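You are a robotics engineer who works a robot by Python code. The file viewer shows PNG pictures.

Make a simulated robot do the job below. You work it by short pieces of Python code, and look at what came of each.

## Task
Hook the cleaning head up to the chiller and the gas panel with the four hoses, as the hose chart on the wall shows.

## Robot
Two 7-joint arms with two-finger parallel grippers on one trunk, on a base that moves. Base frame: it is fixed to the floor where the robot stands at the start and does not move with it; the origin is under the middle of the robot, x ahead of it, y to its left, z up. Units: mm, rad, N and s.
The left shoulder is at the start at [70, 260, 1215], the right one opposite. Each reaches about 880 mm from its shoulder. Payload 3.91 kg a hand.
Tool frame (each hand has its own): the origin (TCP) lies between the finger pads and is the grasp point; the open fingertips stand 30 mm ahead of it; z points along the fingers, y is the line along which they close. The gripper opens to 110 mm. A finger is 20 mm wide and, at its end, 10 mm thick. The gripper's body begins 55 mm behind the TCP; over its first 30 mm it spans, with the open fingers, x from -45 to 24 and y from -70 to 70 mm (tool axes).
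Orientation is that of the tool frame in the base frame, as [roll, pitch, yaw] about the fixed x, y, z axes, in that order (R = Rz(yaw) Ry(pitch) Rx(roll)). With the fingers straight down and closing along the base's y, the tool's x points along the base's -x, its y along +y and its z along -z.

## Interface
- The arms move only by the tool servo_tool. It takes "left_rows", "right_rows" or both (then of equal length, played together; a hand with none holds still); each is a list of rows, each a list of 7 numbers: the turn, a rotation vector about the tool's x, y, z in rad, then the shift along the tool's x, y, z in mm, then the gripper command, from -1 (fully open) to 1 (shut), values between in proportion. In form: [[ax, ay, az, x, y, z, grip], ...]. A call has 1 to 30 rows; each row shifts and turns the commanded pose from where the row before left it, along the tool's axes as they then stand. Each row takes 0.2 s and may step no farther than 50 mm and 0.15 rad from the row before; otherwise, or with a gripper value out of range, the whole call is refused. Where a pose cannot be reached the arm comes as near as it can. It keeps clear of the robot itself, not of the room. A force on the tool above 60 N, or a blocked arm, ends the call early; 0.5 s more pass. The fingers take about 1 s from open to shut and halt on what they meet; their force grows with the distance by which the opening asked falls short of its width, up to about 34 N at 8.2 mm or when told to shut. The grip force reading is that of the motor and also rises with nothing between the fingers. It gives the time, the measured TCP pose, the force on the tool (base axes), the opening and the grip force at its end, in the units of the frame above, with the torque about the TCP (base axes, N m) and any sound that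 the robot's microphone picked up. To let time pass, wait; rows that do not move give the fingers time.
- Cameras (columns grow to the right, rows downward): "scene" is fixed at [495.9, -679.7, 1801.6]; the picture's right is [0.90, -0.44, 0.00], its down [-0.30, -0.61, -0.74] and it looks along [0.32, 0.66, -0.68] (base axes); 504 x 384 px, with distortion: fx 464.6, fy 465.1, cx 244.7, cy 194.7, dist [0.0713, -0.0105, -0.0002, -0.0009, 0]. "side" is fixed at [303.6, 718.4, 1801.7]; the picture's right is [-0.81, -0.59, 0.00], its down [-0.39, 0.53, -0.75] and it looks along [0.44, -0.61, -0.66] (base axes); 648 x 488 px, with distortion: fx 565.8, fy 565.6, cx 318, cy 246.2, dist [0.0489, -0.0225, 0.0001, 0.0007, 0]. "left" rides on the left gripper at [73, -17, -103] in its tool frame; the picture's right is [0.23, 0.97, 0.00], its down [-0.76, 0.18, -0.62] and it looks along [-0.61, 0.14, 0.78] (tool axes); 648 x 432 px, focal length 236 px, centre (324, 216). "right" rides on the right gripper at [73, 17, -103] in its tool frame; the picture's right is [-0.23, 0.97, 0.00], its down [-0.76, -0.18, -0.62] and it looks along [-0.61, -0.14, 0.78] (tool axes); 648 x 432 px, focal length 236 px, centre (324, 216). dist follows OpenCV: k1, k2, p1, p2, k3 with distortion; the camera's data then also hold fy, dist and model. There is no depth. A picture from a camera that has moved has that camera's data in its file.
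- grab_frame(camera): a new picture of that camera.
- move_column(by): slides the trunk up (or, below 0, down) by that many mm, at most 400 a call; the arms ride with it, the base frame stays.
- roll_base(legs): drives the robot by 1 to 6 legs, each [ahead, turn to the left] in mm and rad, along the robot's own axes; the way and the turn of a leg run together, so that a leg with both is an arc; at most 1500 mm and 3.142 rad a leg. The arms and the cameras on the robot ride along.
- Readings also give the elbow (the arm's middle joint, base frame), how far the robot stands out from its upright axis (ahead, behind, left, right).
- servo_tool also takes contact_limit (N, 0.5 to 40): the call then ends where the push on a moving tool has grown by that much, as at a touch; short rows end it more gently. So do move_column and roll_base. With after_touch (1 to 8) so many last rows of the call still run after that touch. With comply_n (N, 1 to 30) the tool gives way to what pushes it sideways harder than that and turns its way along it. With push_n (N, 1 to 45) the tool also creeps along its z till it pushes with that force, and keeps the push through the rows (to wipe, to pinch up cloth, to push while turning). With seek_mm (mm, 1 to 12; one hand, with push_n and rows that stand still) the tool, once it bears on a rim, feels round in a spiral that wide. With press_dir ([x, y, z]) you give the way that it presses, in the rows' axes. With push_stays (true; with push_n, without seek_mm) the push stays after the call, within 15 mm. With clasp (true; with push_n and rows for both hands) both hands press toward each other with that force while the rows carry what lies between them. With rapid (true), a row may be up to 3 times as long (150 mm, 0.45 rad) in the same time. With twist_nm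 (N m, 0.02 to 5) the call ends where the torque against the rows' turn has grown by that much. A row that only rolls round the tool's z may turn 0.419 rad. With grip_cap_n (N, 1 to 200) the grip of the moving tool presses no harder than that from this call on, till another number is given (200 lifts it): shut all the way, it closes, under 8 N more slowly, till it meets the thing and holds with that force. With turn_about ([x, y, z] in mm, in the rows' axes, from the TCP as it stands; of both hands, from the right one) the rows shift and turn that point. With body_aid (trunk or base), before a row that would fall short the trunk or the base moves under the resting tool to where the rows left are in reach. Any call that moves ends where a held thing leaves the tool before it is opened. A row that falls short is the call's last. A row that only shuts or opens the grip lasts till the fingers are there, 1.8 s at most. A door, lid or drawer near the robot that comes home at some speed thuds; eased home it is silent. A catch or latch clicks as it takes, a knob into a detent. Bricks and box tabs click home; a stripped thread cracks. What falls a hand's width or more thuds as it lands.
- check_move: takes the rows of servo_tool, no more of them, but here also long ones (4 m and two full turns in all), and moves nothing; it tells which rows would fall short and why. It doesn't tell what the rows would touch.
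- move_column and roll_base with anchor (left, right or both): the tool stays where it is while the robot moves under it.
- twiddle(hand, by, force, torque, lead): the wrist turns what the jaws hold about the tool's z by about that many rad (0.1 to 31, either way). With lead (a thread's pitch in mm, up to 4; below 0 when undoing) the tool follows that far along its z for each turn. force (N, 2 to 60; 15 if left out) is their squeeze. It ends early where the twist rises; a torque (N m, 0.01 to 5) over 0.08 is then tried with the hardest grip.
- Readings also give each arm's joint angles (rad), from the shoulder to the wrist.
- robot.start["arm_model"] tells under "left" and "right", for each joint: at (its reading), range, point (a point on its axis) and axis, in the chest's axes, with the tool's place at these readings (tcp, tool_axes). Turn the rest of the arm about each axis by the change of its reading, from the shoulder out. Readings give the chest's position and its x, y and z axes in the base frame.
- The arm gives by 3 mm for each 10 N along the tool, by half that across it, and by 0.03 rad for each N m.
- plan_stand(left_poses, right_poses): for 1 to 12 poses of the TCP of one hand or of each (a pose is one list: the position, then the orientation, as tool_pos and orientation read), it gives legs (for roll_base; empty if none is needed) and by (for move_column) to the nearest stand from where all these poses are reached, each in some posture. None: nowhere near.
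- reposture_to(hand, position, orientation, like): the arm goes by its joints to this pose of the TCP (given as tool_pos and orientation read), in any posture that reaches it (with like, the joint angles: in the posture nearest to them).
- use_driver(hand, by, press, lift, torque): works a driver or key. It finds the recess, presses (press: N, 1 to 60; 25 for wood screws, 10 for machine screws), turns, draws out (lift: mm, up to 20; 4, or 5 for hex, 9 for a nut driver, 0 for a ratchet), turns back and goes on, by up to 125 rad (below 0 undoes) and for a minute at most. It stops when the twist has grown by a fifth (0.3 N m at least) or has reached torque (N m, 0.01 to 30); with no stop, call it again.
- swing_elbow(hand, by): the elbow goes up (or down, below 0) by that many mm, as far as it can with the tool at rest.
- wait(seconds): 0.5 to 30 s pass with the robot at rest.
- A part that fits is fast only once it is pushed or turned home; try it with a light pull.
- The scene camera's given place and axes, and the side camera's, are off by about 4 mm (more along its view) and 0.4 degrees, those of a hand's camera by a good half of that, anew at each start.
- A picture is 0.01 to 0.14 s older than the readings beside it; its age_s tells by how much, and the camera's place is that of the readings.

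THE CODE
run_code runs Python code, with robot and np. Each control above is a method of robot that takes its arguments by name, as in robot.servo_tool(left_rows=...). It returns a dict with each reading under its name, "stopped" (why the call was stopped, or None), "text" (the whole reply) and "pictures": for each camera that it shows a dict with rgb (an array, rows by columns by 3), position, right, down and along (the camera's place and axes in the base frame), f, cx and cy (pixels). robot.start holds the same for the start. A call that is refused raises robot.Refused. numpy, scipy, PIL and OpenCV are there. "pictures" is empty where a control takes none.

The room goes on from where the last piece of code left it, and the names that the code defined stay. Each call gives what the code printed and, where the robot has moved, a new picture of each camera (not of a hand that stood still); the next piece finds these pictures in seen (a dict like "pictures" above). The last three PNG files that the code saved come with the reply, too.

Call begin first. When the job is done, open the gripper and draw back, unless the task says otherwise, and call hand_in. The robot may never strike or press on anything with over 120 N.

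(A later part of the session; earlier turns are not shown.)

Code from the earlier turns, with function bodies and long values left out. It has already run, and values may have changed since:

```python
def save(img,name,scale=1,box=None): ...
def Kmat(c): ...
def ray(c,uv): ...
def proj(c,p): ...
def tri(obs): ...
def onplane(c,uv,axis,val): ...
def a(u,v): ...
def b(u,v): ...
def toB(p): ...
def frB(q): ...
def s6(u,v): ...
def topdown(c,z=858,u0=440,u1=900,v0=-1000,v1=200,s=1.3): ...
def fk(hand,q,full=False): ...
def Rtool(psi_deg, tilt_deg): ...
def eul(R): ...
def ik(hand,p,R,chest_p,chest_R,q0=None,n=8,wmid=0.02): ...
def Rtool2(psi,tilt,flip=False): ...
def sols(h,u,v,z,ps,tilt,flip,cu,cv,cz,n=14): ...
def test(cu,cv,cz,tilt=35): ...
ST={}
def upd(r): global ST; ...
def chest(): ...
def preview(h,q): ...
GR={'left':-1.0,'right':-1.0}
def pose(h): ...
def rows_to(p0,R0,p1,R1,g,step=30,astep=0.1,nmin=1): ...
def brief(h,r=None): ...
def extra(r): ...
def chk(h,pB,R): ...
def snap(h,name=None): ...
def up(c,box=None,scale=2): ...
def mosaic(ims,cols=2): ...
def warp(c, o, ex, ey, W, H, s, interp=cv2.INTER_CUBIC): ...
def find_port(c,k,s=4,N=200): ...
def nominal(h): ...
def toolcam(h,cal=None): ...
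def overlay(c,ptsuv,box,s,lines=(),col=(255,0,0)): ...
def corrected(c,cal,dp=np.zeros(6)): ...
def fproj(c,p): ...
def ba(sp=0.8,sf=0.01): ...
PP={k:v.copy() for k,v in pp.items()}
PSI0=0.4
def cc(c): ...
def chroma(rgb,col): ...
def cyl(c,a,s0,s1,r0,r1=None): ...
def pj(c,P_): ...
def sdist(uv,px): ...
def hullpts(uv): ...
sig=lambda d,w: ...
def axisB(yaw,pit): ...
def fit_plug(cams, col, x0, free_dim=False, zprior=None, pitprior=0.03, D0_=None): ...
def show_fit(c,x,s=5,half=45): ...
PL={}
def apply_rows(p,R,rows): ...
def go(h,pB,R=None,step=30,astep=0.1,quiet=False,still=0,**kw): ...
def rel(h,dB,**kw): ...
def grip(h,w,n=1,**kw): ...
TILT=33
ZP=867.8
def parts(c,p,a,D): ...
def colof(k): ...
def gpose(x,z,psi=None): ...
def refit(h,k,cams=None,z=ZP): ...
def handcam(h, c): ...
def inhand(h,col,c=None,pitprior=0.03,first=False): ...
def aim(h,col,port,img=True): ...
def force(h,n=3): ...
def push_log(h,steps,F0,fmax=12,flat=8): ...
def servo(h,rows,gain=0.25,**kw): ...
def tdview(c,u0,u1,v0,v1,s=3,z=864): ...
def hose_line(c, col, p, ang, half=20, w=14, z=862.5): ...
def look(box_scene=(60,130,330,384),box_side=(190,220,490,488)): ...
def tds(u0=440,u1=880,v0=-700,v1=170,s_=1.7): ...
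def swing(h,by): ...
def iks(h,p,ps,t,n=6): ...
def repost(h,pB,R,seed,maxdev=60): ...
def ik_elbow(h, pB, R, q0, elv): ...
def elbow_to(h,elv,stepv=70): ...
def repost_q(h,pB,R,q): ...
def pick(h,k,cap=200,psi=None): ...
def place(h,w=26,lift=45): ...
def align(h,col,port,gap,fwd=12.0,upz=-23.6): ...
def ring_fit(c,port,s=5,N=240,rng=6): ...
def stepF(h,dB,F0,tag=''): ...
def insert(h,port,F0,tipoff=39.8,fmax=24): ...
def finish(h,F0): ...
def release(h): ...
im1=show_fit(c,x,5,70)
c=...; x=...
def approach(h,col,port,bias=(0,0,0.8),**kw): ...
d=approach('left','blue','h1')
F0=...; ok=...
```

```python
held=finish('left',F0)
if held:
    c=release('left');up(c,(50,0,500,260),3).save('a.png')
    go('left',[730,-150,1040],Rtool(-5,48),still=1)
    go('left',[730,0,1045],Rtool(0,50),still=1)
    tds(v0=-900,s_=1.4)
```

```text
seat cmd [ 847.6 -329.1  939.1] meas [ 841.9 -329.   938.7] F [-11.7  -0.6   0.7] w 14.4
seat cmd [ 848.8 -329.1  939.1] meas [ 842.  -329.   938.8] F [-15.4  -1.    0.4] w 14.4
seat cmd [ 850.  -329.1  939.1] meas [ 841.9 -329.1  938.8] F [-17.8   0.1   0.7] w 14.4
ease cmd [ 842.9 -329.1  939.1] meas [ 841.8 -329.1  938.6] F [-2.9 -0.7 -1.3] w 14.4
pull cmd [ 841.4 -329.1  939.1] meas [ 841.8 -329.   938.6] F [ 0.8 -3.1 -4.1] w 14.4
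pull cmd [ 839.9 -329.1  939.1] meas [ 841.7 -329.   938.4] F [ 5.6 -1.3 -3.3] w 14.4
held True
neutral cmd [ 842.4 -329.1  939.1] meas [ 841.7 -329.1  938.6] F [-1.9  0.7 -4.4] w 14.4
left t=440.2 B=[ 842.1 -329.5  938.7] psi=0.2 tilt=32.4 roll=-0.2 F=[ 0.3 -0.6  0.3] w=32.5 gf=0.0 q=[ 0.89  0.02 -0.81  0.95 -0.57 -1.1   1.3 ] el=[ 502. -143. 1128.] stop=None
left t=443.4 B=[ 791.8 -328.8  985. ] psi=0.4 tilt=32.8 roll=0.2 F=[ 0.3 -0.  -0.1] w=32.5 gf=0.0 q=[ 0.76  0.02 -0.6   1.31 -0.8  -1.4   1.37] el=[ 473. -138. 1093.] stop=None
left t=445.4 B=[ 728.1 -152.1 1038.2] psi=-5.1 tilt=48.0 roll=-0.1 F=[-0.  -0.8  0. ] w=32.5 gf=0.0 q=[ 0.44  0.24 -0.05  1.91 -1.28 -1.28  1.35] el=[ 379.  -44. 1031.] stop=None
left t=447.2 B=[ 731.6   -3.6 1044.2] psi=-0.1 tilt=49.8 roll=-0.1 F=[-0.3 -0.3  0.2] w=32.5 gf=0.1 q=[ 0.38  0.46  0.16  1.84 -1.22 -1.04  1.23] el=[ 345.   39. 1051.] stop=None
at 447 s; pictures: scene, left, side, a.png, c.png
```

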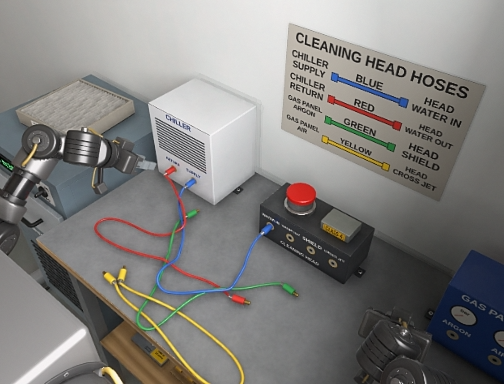

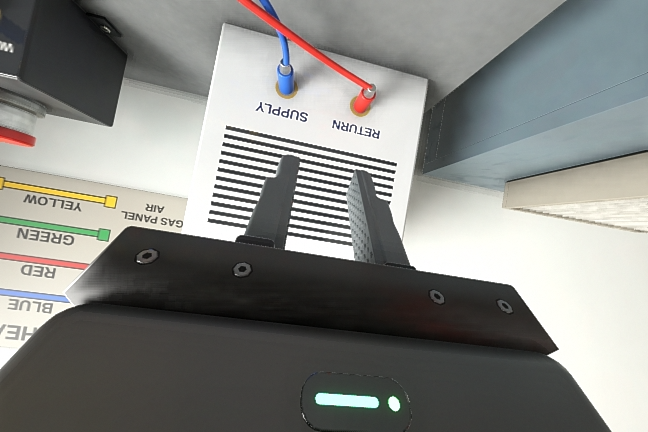

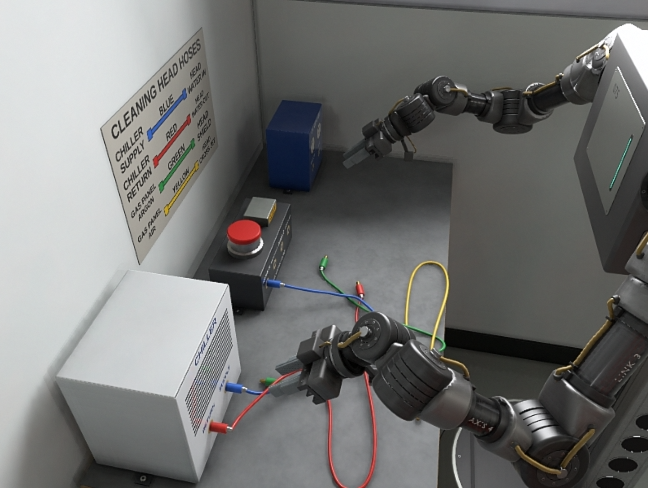

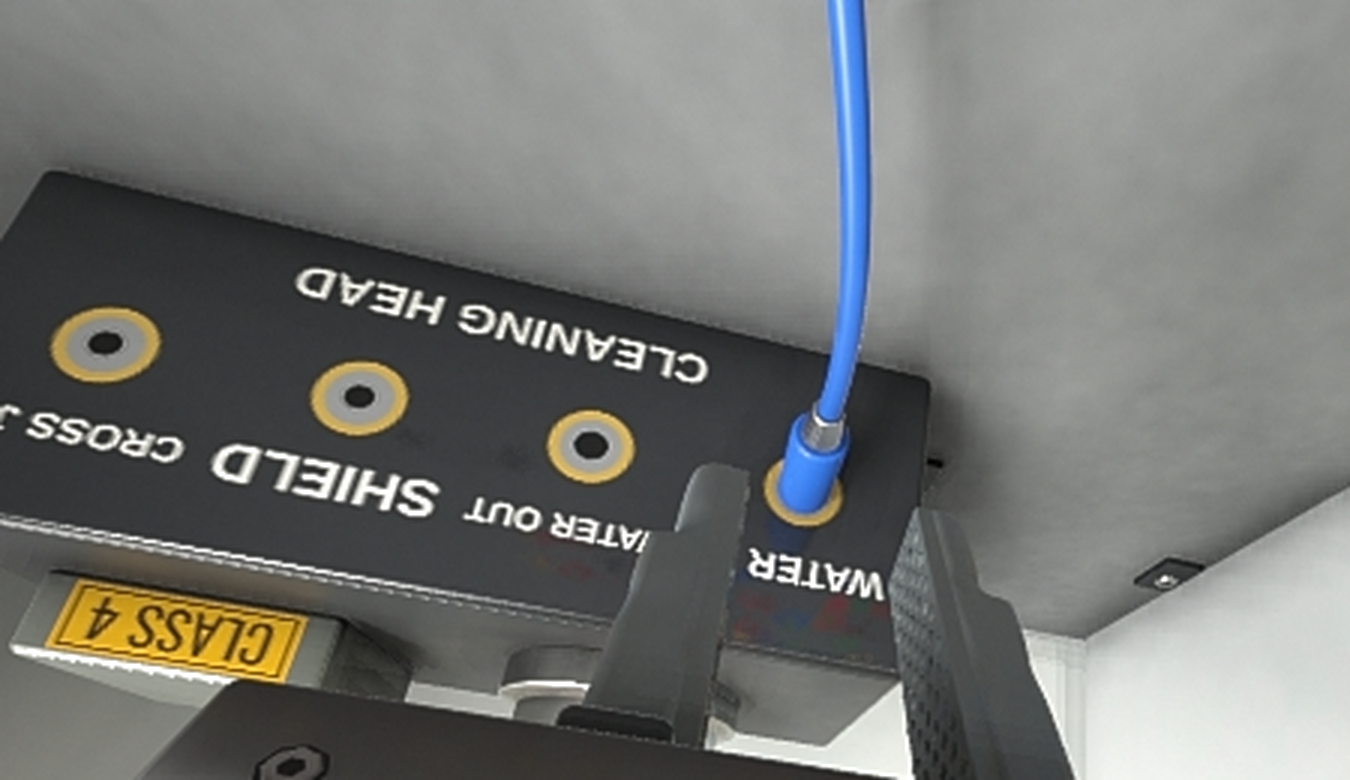

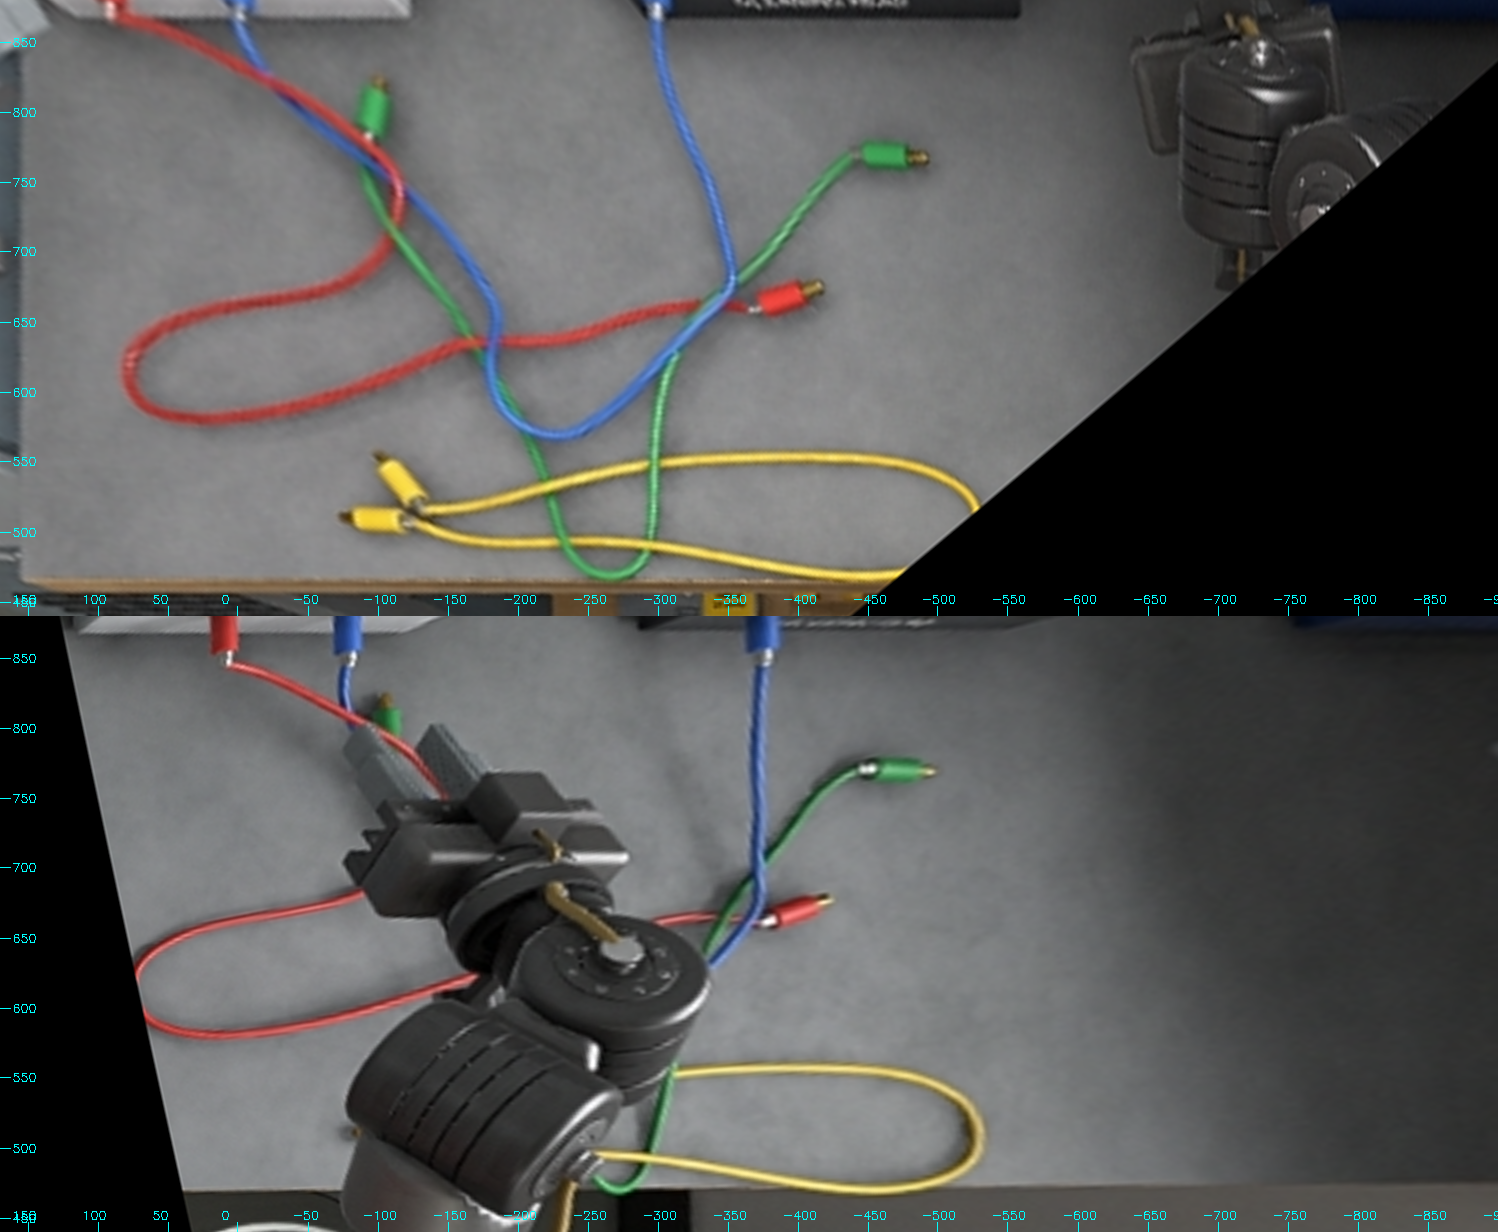

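```python
for k in('h1','h2','h3','h4'): PP[k][0]-=2.0
PL['greenB']=np.r_[770,-465,ZP,np.radians(-90),0]
grip('left',30)
go('left',[740,-250,1020],Rtool(-30,45),quiet=True)
swing('left',70)
go('left',[760,-430,960],Rtool(-75,35),astep=0.08)
go('left',*gpose(PL['greenB'],925),still=2)
c,x=refit('left','greenB');show_fit(c,x,6,70).save('a.png')
```

```text
left t=448.1 B=[ 730.4   -2.1 1045.3] psi=-0.1 tilt=49.8 roll=-0.1 F=[ 0.3 -1.1 -0.5] w=30.3 gf=0.1 q=[ 0.39  0.46  0.15  1.84 -1.22 -1.04  1.24] el=[ 351.   42. 1050.] stop=None
left t=451.6 B=[ 739.2 -248.1 1020.8] psi=-29.9 tilt=45.1 roll=0.2 F=[0.1 0.3 0.7] w=30.3 gf=0.0 q=[ 0.81  0.54 -0.86  1.78 -0.97 -0.78  1.49] el=[ 448.   42. 1134.] stop=None
left t=454.2 B=[ 761.4 -432.6  960.5] psi=-75.1 tilt=35.0 roll=0.1 F=[-0.5  0.   1.2] w=30.3 gf=0.0 q=[ 1.09  0.05 -1.1   0.89 -1.07 -0.23  0.75] el=[ 535. -138. 1188.] stop=None
left t=455.9 B=[ 769.5 -450.7  926.9] psi=-89.9 tilt=33.0 roll=0.1 F=[0.7 1.  0. ] w=30.3 gf=0.0 q=[ 1.26 -0.26 -1.92  0.27 -0.82  0.62  0.75] el=[ 536. -254. 1233.] stop=None
greenB [ 767.157 -464.627  867.796] [-92.893  -0.424]
at 456 s; pictures: scene, left, side, a.png
```

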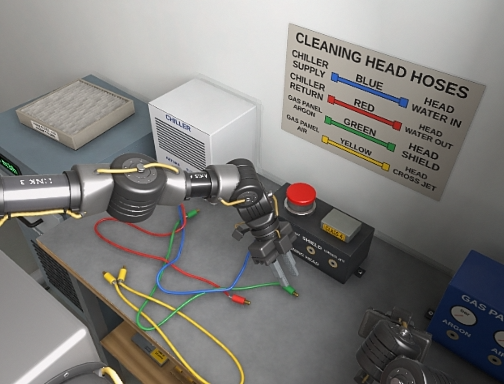

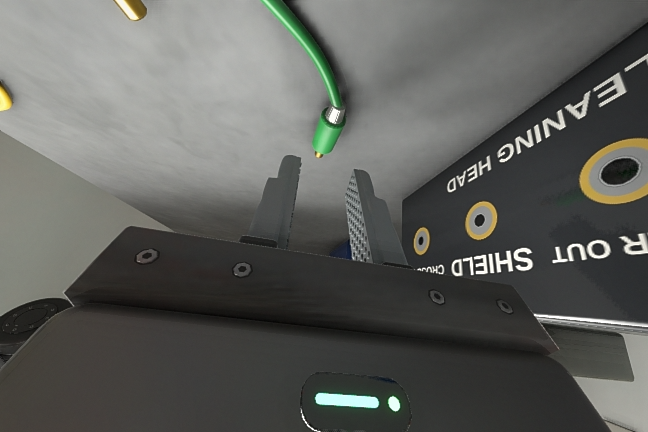

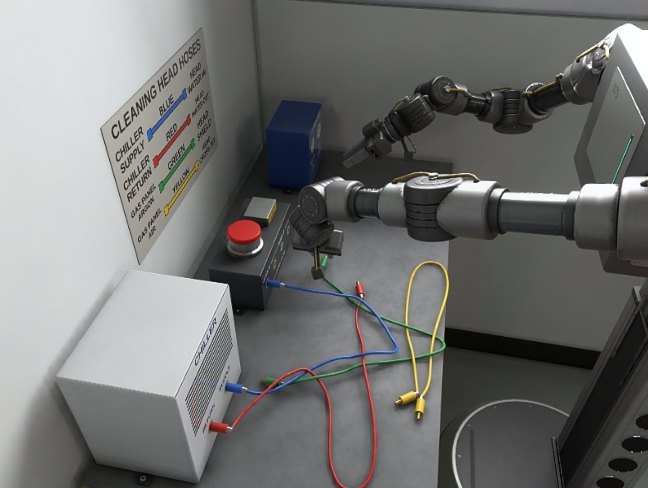

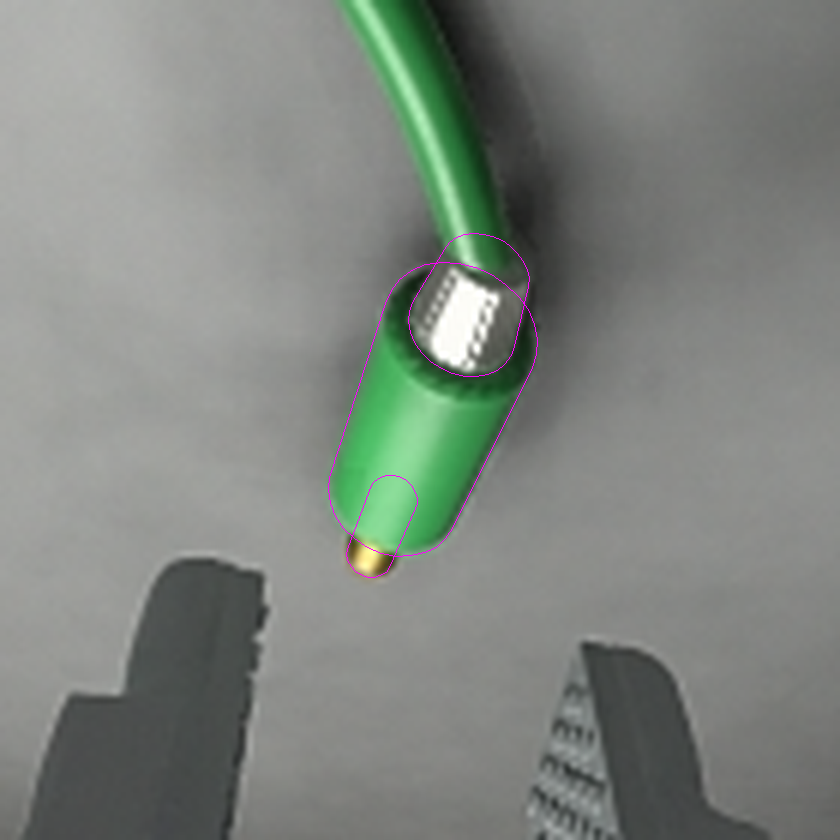

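```python
go('left',*gpose(PL['greenB'],925,-72),astep=0.05)
ok=pick('left','greenB',psi=-72);print(ok)
if ok:
    rel('left',[0,0,25],step=8,quiet=True)
    go('left',[725,-480,920],Rtool(-12,33),step=8,astep=0.06,contact_limit=8)
    place('left',28)
    go('left',[720,-400,1000],Rtool(-15,42),quiet=True)
    go('left',[730,-150,1040],Rtool(-5,48),quiet=True)
    go('left',[730,0,1045],Rtool(0,50),still=1)
    tds(v0=-900,s_=1.4)
```

```text
left t=457.7 B=[ 763.5 -450.9  925.8] psi=-72.1 tilt=33.0 roll=0.2 F=[-0.3  0.1  0.4] w=30.3 gf=0.1 q=[ 1.15 -0.02 -1.41  0.78 -0.89 -0.07  0.9 ] el=[ 541. -169. 1202.] stop=None
left t=460.4 B=[ 763.6 -453.3  890.5] psi=-72.2 tilt=33.0 roll=0.2 F=[-0.5 -0.6 -0.3] w=30.3 gf=0.0 q=[ 1.12 -0.08 -1.44  0.63 -0.83 -0.01  0.83] el=[ 533. -193. 1186.] stop=None
left t=461.3 B=[ 763.8 -453.5  890.3] psi=-72.2 tilt=33.0 roll=0.2 F=[0.1 0.1 0. ] w=14.6 gf=34.2 q=[ 1.12 -0.08 -1.45  0.63 -0.83 -0.01  0.82] el=[ 532. -192. 1189.] stop=None
True
left t=466.5 B=[ 725.2 -480.8  920.8] psi=-11.9 tilt=32.9 roll=-0.2 F=[-0.2  0.4 -0.2] w=14.5 gf=33.7 q=[ 0.91 -0.1  -1.2   1.11 -0.78 -1.09  1.75] el=[ 497. -198. 1128.] stop=None
left t=469.6 B=[ 723.6 -480.7  892.2] psi=-11.9 tilt=32.9 roll=-0.2 F=[ 0.6 -0.7 -0.4] w=14.5 gf=34.2 q=[ 0.9  -0.11 -1.28  1.06 -0.67 -1.03  1.71] el=[ 491. -200. 1127.] stop=None
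left t=470.4 B=[ 724.  -480.9  892. ] psi=-11.9 tilt=32.9 roll=-0.2 F=[-0.2 -0.2 -0.3] w=28.6 gf=0.0 q=[ 0.9  -0.11 -1.28  1.05 -0.67 -1.03  1.71] el=[ 491. -200. 1127.] stop=None
left t=472.1 B=[ 725.8 -480.1  937.2] psi=-11.9 tilt=32.9 roll=-0.2 F=[-0.  -1.1 -0.1] w=28.6 gf=0.0 q=[ 0.91 -0.1  -1.14  1.15 -0.85 -1.14  1.78] el=[ 496. -197. 1131.] stop=None
left t=477.5 B=[ 728.    -1.3 1043.5] psi=0.0 tilt=50.0 roll=-0.2 F=[0.1 0.6 0.1] w=28.6 gf=0.0 q=[ 0.62  0.97 -0.67  1.89 -0.76 -0.82  1.65] el=[ 344.  170. 1177.] stop=None
at 478 s; pictures: scene, left, side, c.png
```

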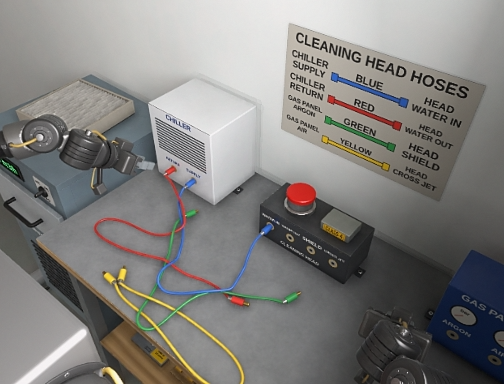

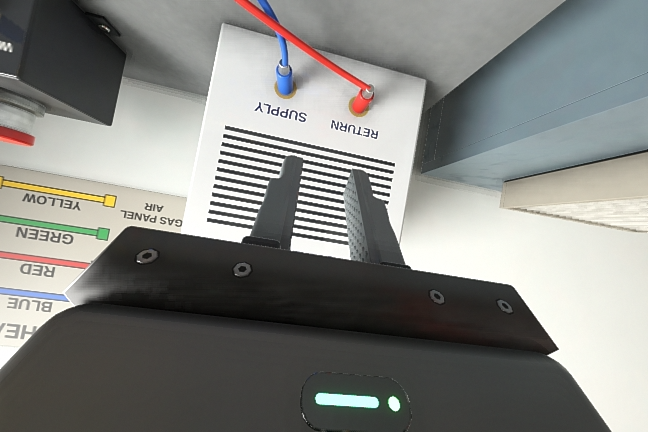

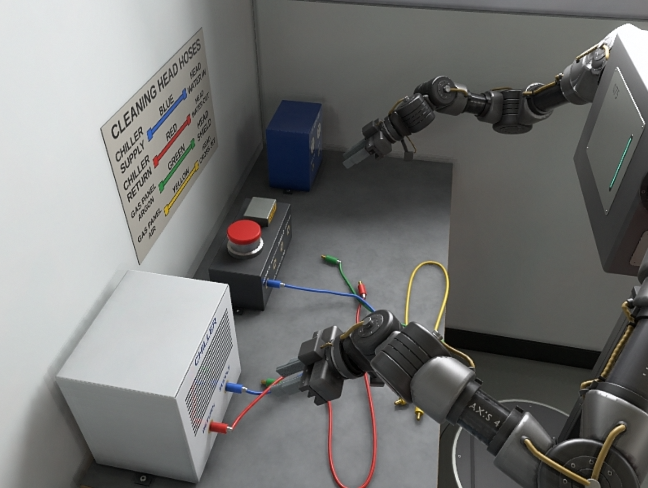

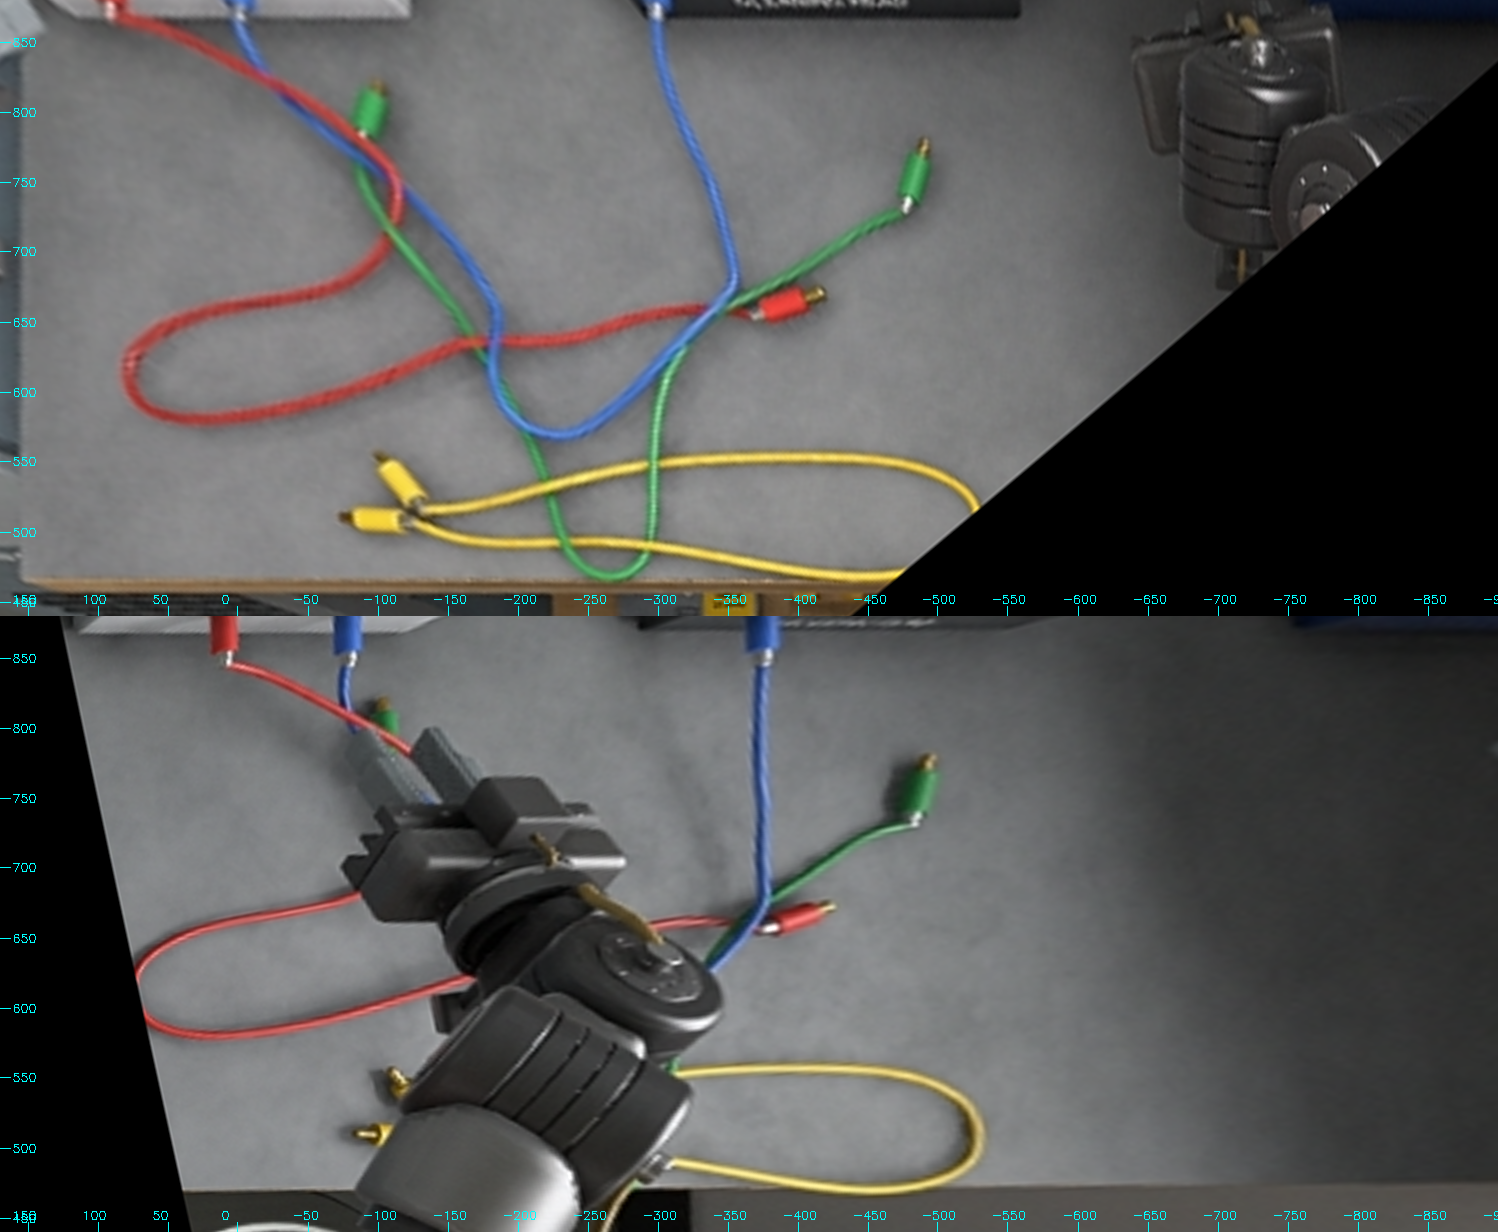

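```python
swing('right',-60)
grip('right',30)
PL['greenB']=np.r_[752,-485,ZP,np.radians(-11),0]
go('right',[735,-520,975],Rtool(-5,38),quiet=True)
go('right',*gpose(PL['greenB'],925),still=2)
c,x=refit('right','greenB');im1=show_fit(c,x,5,70)
ok=pick('right','greenB');print(ok)
c,x=inhand('right','green');im2=show_fit(c,x,7,50);REF=c
mosaic([im1,im2]).save('a.png')
```

```text
right t=478.6 B=[ 742.  -727.5 1021.2] psi=10.1 tilt=49.8 roll=-0.2 F=[ 0.4  0.4 -0.1] w=28.5 gf=0.1 q=[ 0.34  0.45  0.08  1.83 -1.11 -0.96  1.09] el=[ 349. -818. 1042.] stop=None
right t=479.1 B=[ 741.8 -728.  1021.1] psi=10.1 tilt=49.8 roll=-0.2 F=[-0.  -0.1  0.2] w=32.8 gf=0.1 q=[ 0.34  0.45  0.07  1.83 -1.1  -0.96  1.09] el=[ 349. -818. 1042.] stop=None
right t=482.6 B=[ 739.  -483.8  925. ] psi=-11.2 tilt=33.1 roll=-0.3 F=[-0.3  0.1 -0.3] w=29.5 gf=0.0 q=[ 0.59  0.15 -0.76  1.49 -0.45 -1.48  1.38] el=[ 431. -685. 1048.] stop=None
greenB [ 750.393 -485.158  867.798] [-16.372  -0.402]
right t=485.2 B=[ 738.5 -479.8  890.7] psi=-16.2 tilt=32.7 roll=0.0 F=[ 1.  -0.3  0.5] w=29.5 gf=0.0 q=[ 0.62  0.15 -0.89  1.39 -0.34 -1.43  1.47] el=[ 438. -683. 1055.] stop=None
right t=486.0 B=[ 738.6 -480.9  891.2] psi=-16.2 tilt=32.7 roll=0.0 F=[-0.3  0.1  0.1] w=14.3 gf=33.9 q=[ 0.62  0.15 -0.89  1.39 -0.34 -1.43  1.47] el=[ 436. -684. 1056.] stop=None
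True
in hand: fwd 13.0 lat -0.9 up -23.7 dyaw -3.8 pitch -1.4
at 486 s; pictures: scene, right, side, a.png
```

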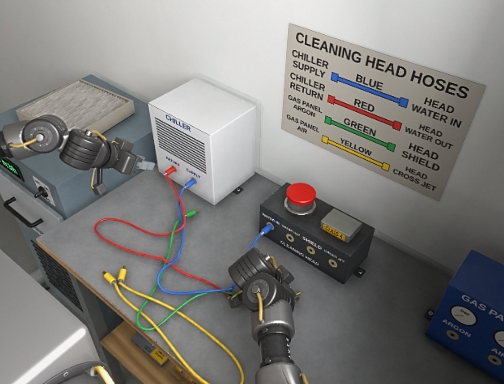

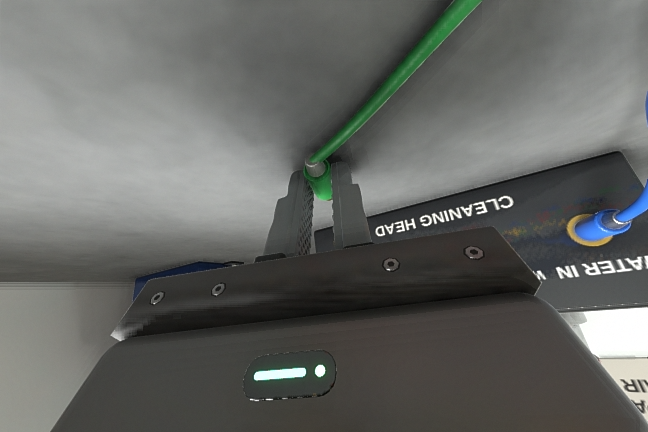

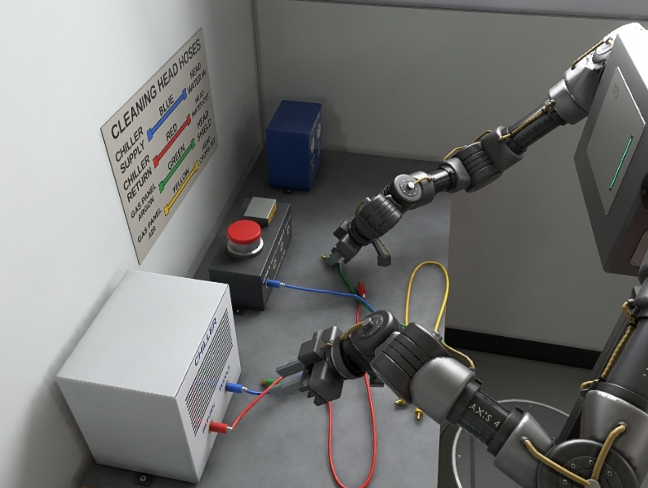

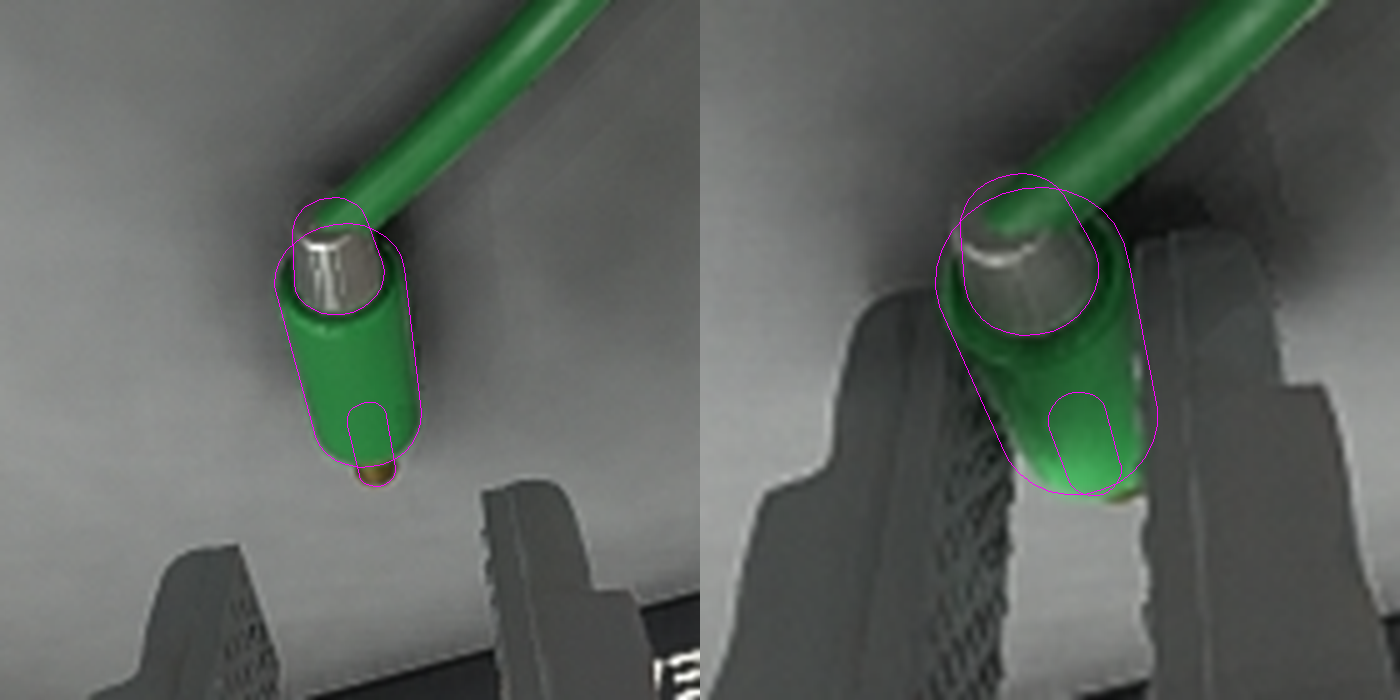

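```python
def sc():
    return robot.grab_frame(camera='scene')['pictures']['scene']
rel('right',[0,0,35],step=8,quiet=True)
go('right',[715,-600,930],Rtool(-10,34),step=10,contact_limit=6,still=1);s1=sc()
go('right',[720,-700,930],Rtool(-5,34),step=10,contact_limit=6,still=1);s2=sc()
mosaic([tdview(s,440,880,-800,170,1.5,858) for s in(s1,s2)],1).save('a.png')
```

```text
right t=492.7 B=[ 714.3 -602.   931.4] psi=-9.9 tilt=33.9 roll=-0.1 F=[ 0.1 -0.3 -0.3] w=14.3 gf=34.1 q=[ 0.38  0.27 -0.39  1.73 -0.62 -1.46  1.21] el=[ 366. -741. 1020.] stop=None
right t=497.4 B=[ 720.  -698.1  931.2] psi=-5.3 tilt=33.9 roll=0.1 F=[-0.1  1.7 -0.1] w=14.3 gf=34.0 q=[ 0.31  0.26  0.02  1.7  -0.92 -1.33  1.04] el=[ 344. -749. 1010.] stop=None
at 498 s; pictures: scene, right, side, a.png
```

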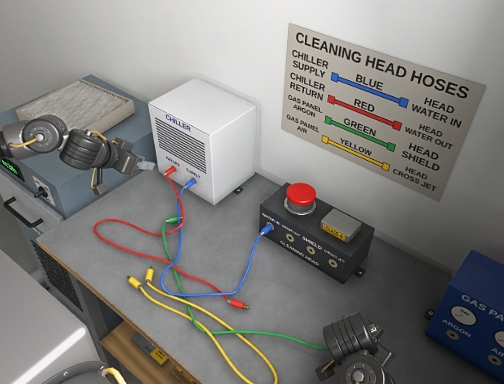

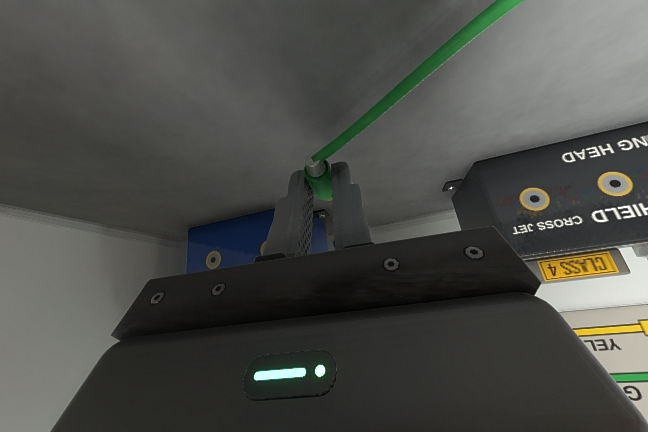

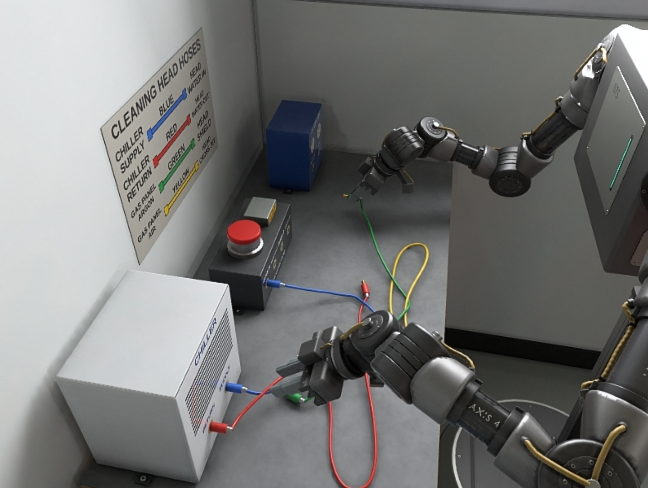

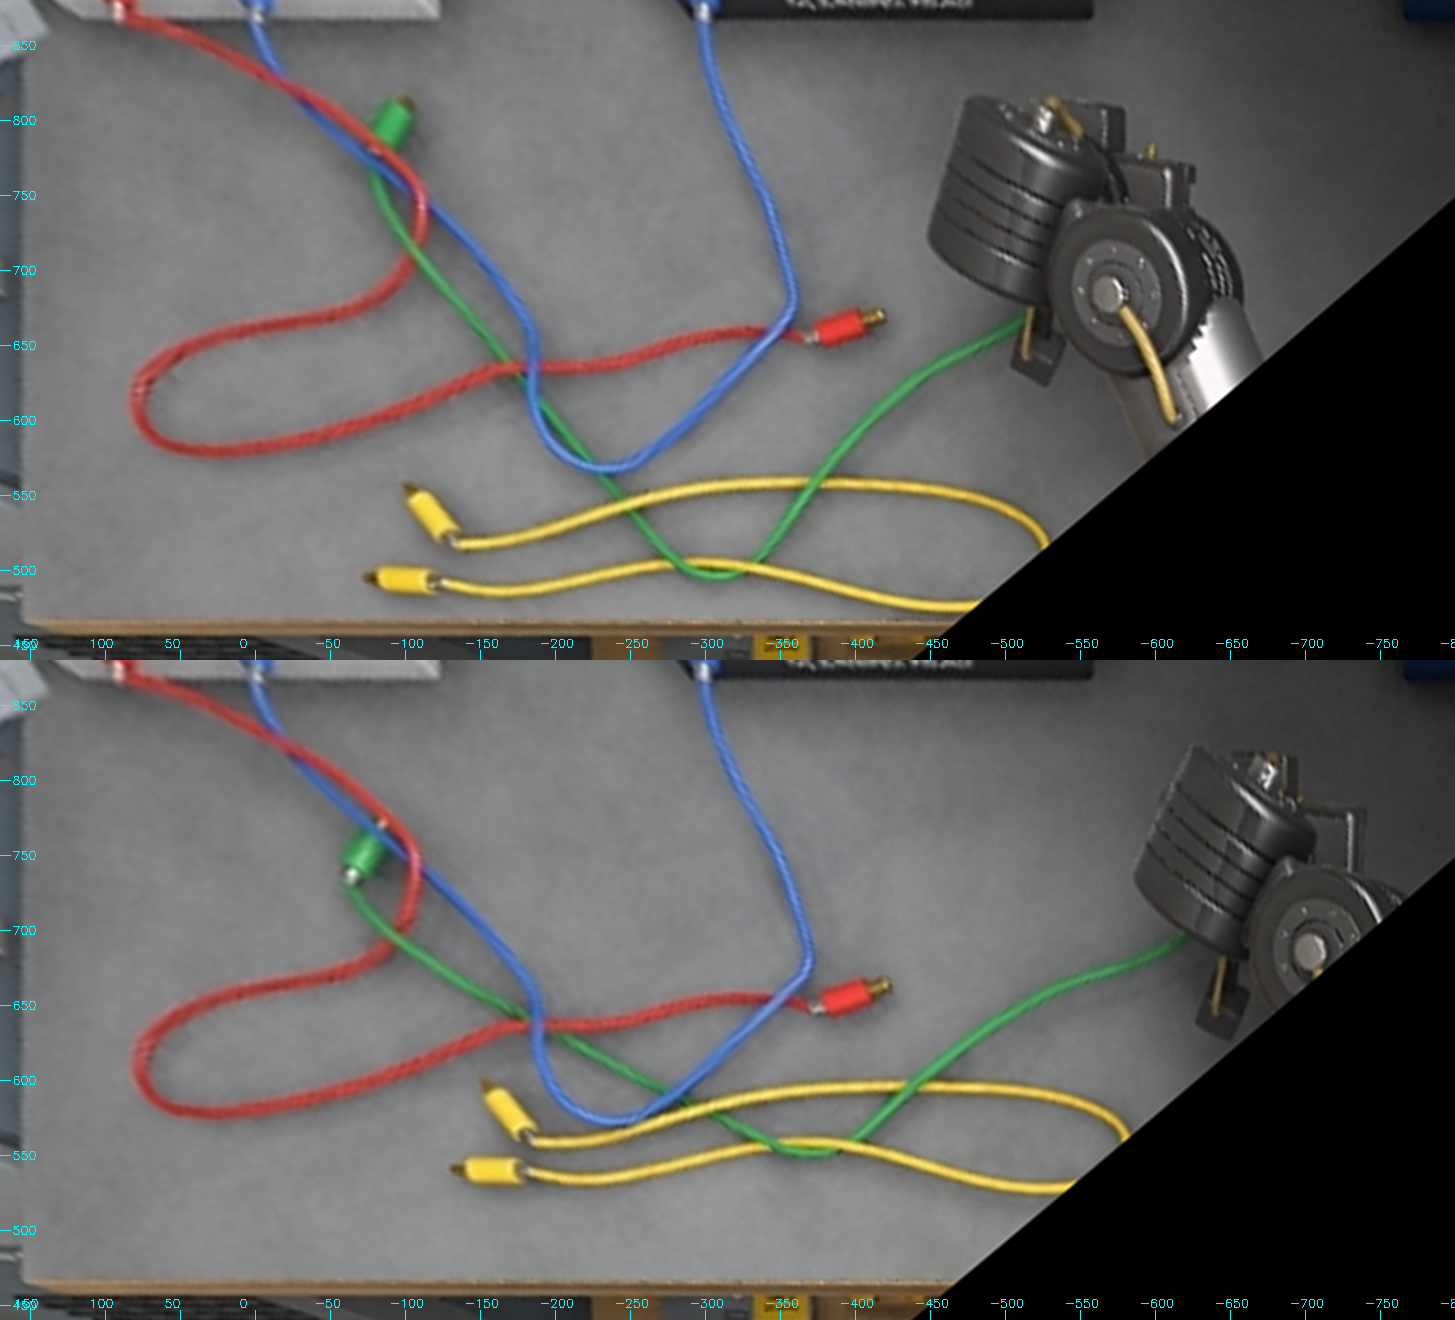

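```python
go('right',[660,-790,925],Rtool(-10,35),step=10,contact_limit=6,still=1);s1=sc()
print(ST['stands out'])
if not ST['stopped'] and toB(ST['right_elbow'])[1]>-870:
    go('right',[640,-880,925],Rtool(-15,35),step=10,contact_limit=6,still=1)
s2=sc()
mosaic([tdview(s,440,880,-800,170,1.5,858) for s in(s1,s2)],1).save('a.png')
```

```text
right t=502.5 B=[ 659.1 -790.9  923.4] psi=-10.0 tilt=35.2 roll=-0.1 F=[ 0.2  1.  -0.1] w=14.3 gf=33.8 q=[ 0.15  0.3   0.3   1.83 -1.11 -1.26  1.1 ] el=[ 286. -771. 1002.] stop=None
[637.0, 284.0, 645.0, 500.0]
right t=507.1 B=[ 641.8 -880.   925.2] psi=-15.1 tilt=35.0 roll=0.2 F=[ 0.4  0.2 -0.3] w=14.3 gf=33.8 q=[ 0.12  0.39  0.48  1.75 -1.19 -1.16  1.11] el=[ 275. -810. 1011.] stop=None
at 507 s; pictures: scene, right, side, a.png
```

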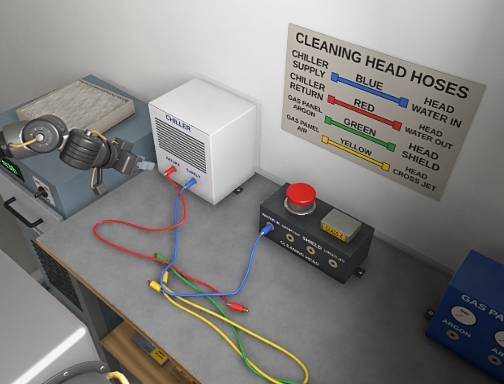

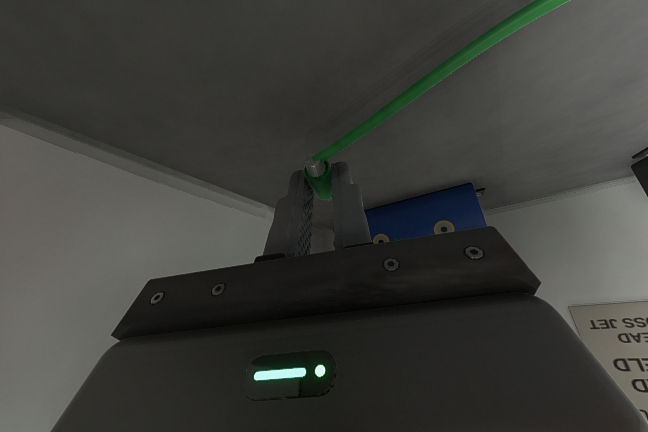

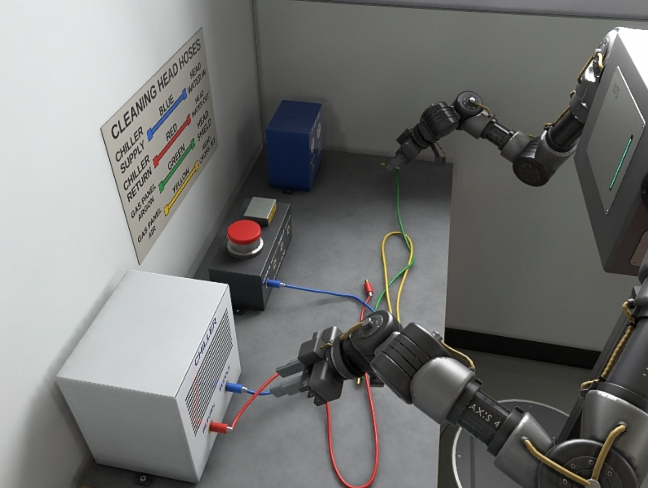

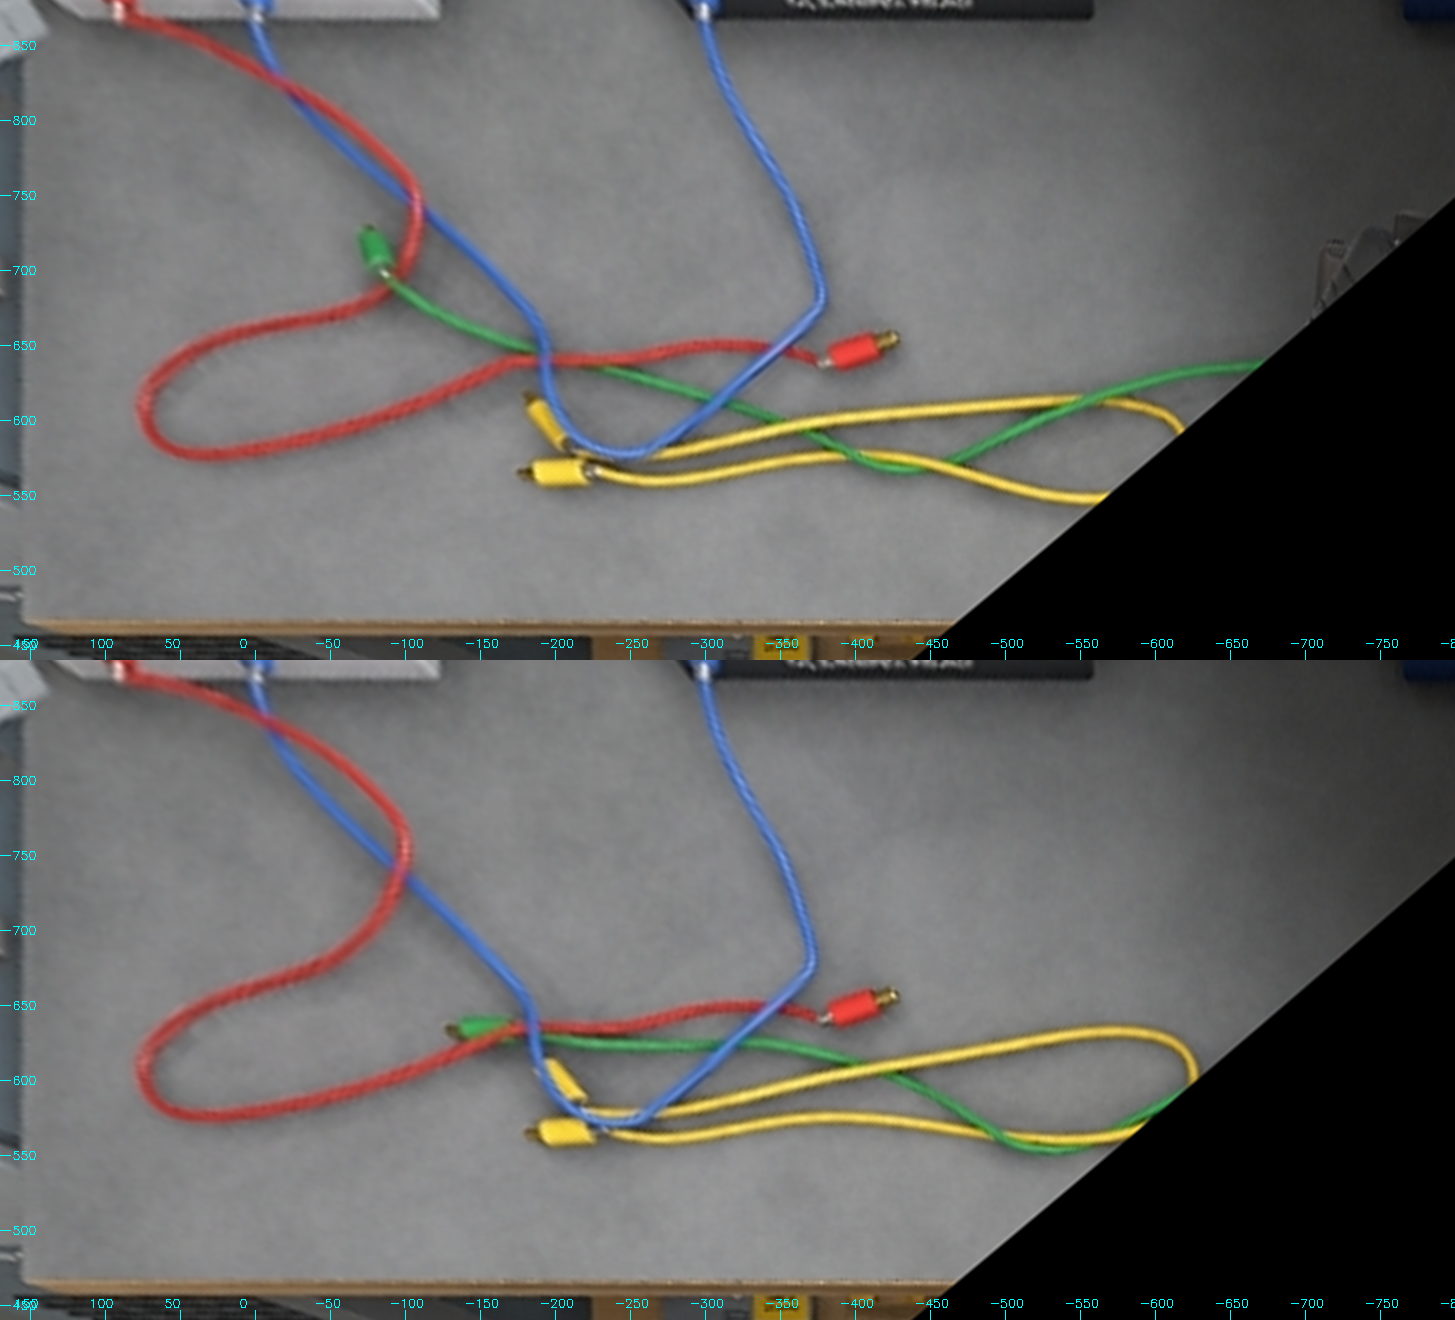

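```python
print(PP); print(PL); print(GR)
tds()
```

```text
{'ret': array([868.71 ,  38.628, 913.285]), 'sup': array([869.278, -45.281, 913.285]), 'h1': array([ 869.193, -327.914,  913.285]), 'h2': array([ 869.628, -392.167,  913.285]), 'h3': array([ 870.063, -456.331,  913.285]), 'h4': array([ 870.499, -520.653,  913.285]), 'argon': array([ 874.48 , -813.033,  913.285]), 'air': array([ 875.054, -897.722,  913.285])}
{'blueA': array([781.911, -11.012, 867.8  ,   1.06 ,   0.009,   7.9  ,  29.5  ,   3.9  ,  13.   ]), 'blueB': array([ 827.419, -368.556,  867.801,    0.271,    0.011,    7.901,   29.5  ,    3.9  ,   13.   ]), 'greenA': array([ 816.64 , -150.601,  866.836,    0.409,    0.008,    7.795,   30.802,    2.834,   13.066]), 'greenB': array([ 750.393, -485.158,  867.798,   -0.286,   -0.007,    7.898,   29.5  ,    2.9  ,   13.5  ]), 'redA': array([ 731.143, -391.234,  867.798,   -1.202,   -0.014,    7.898,   29.5  ,    3.9  ,   13.   ]), 'redB': array([ 595.995, -395.92 ,  867.802,   -1.507,   -0.005,    7.901,   29.5  ,    3.902,   13.001])}
{'left': 0.49090909090909096, 'right': 1.0}
at 507 s; pictures: c.png
```

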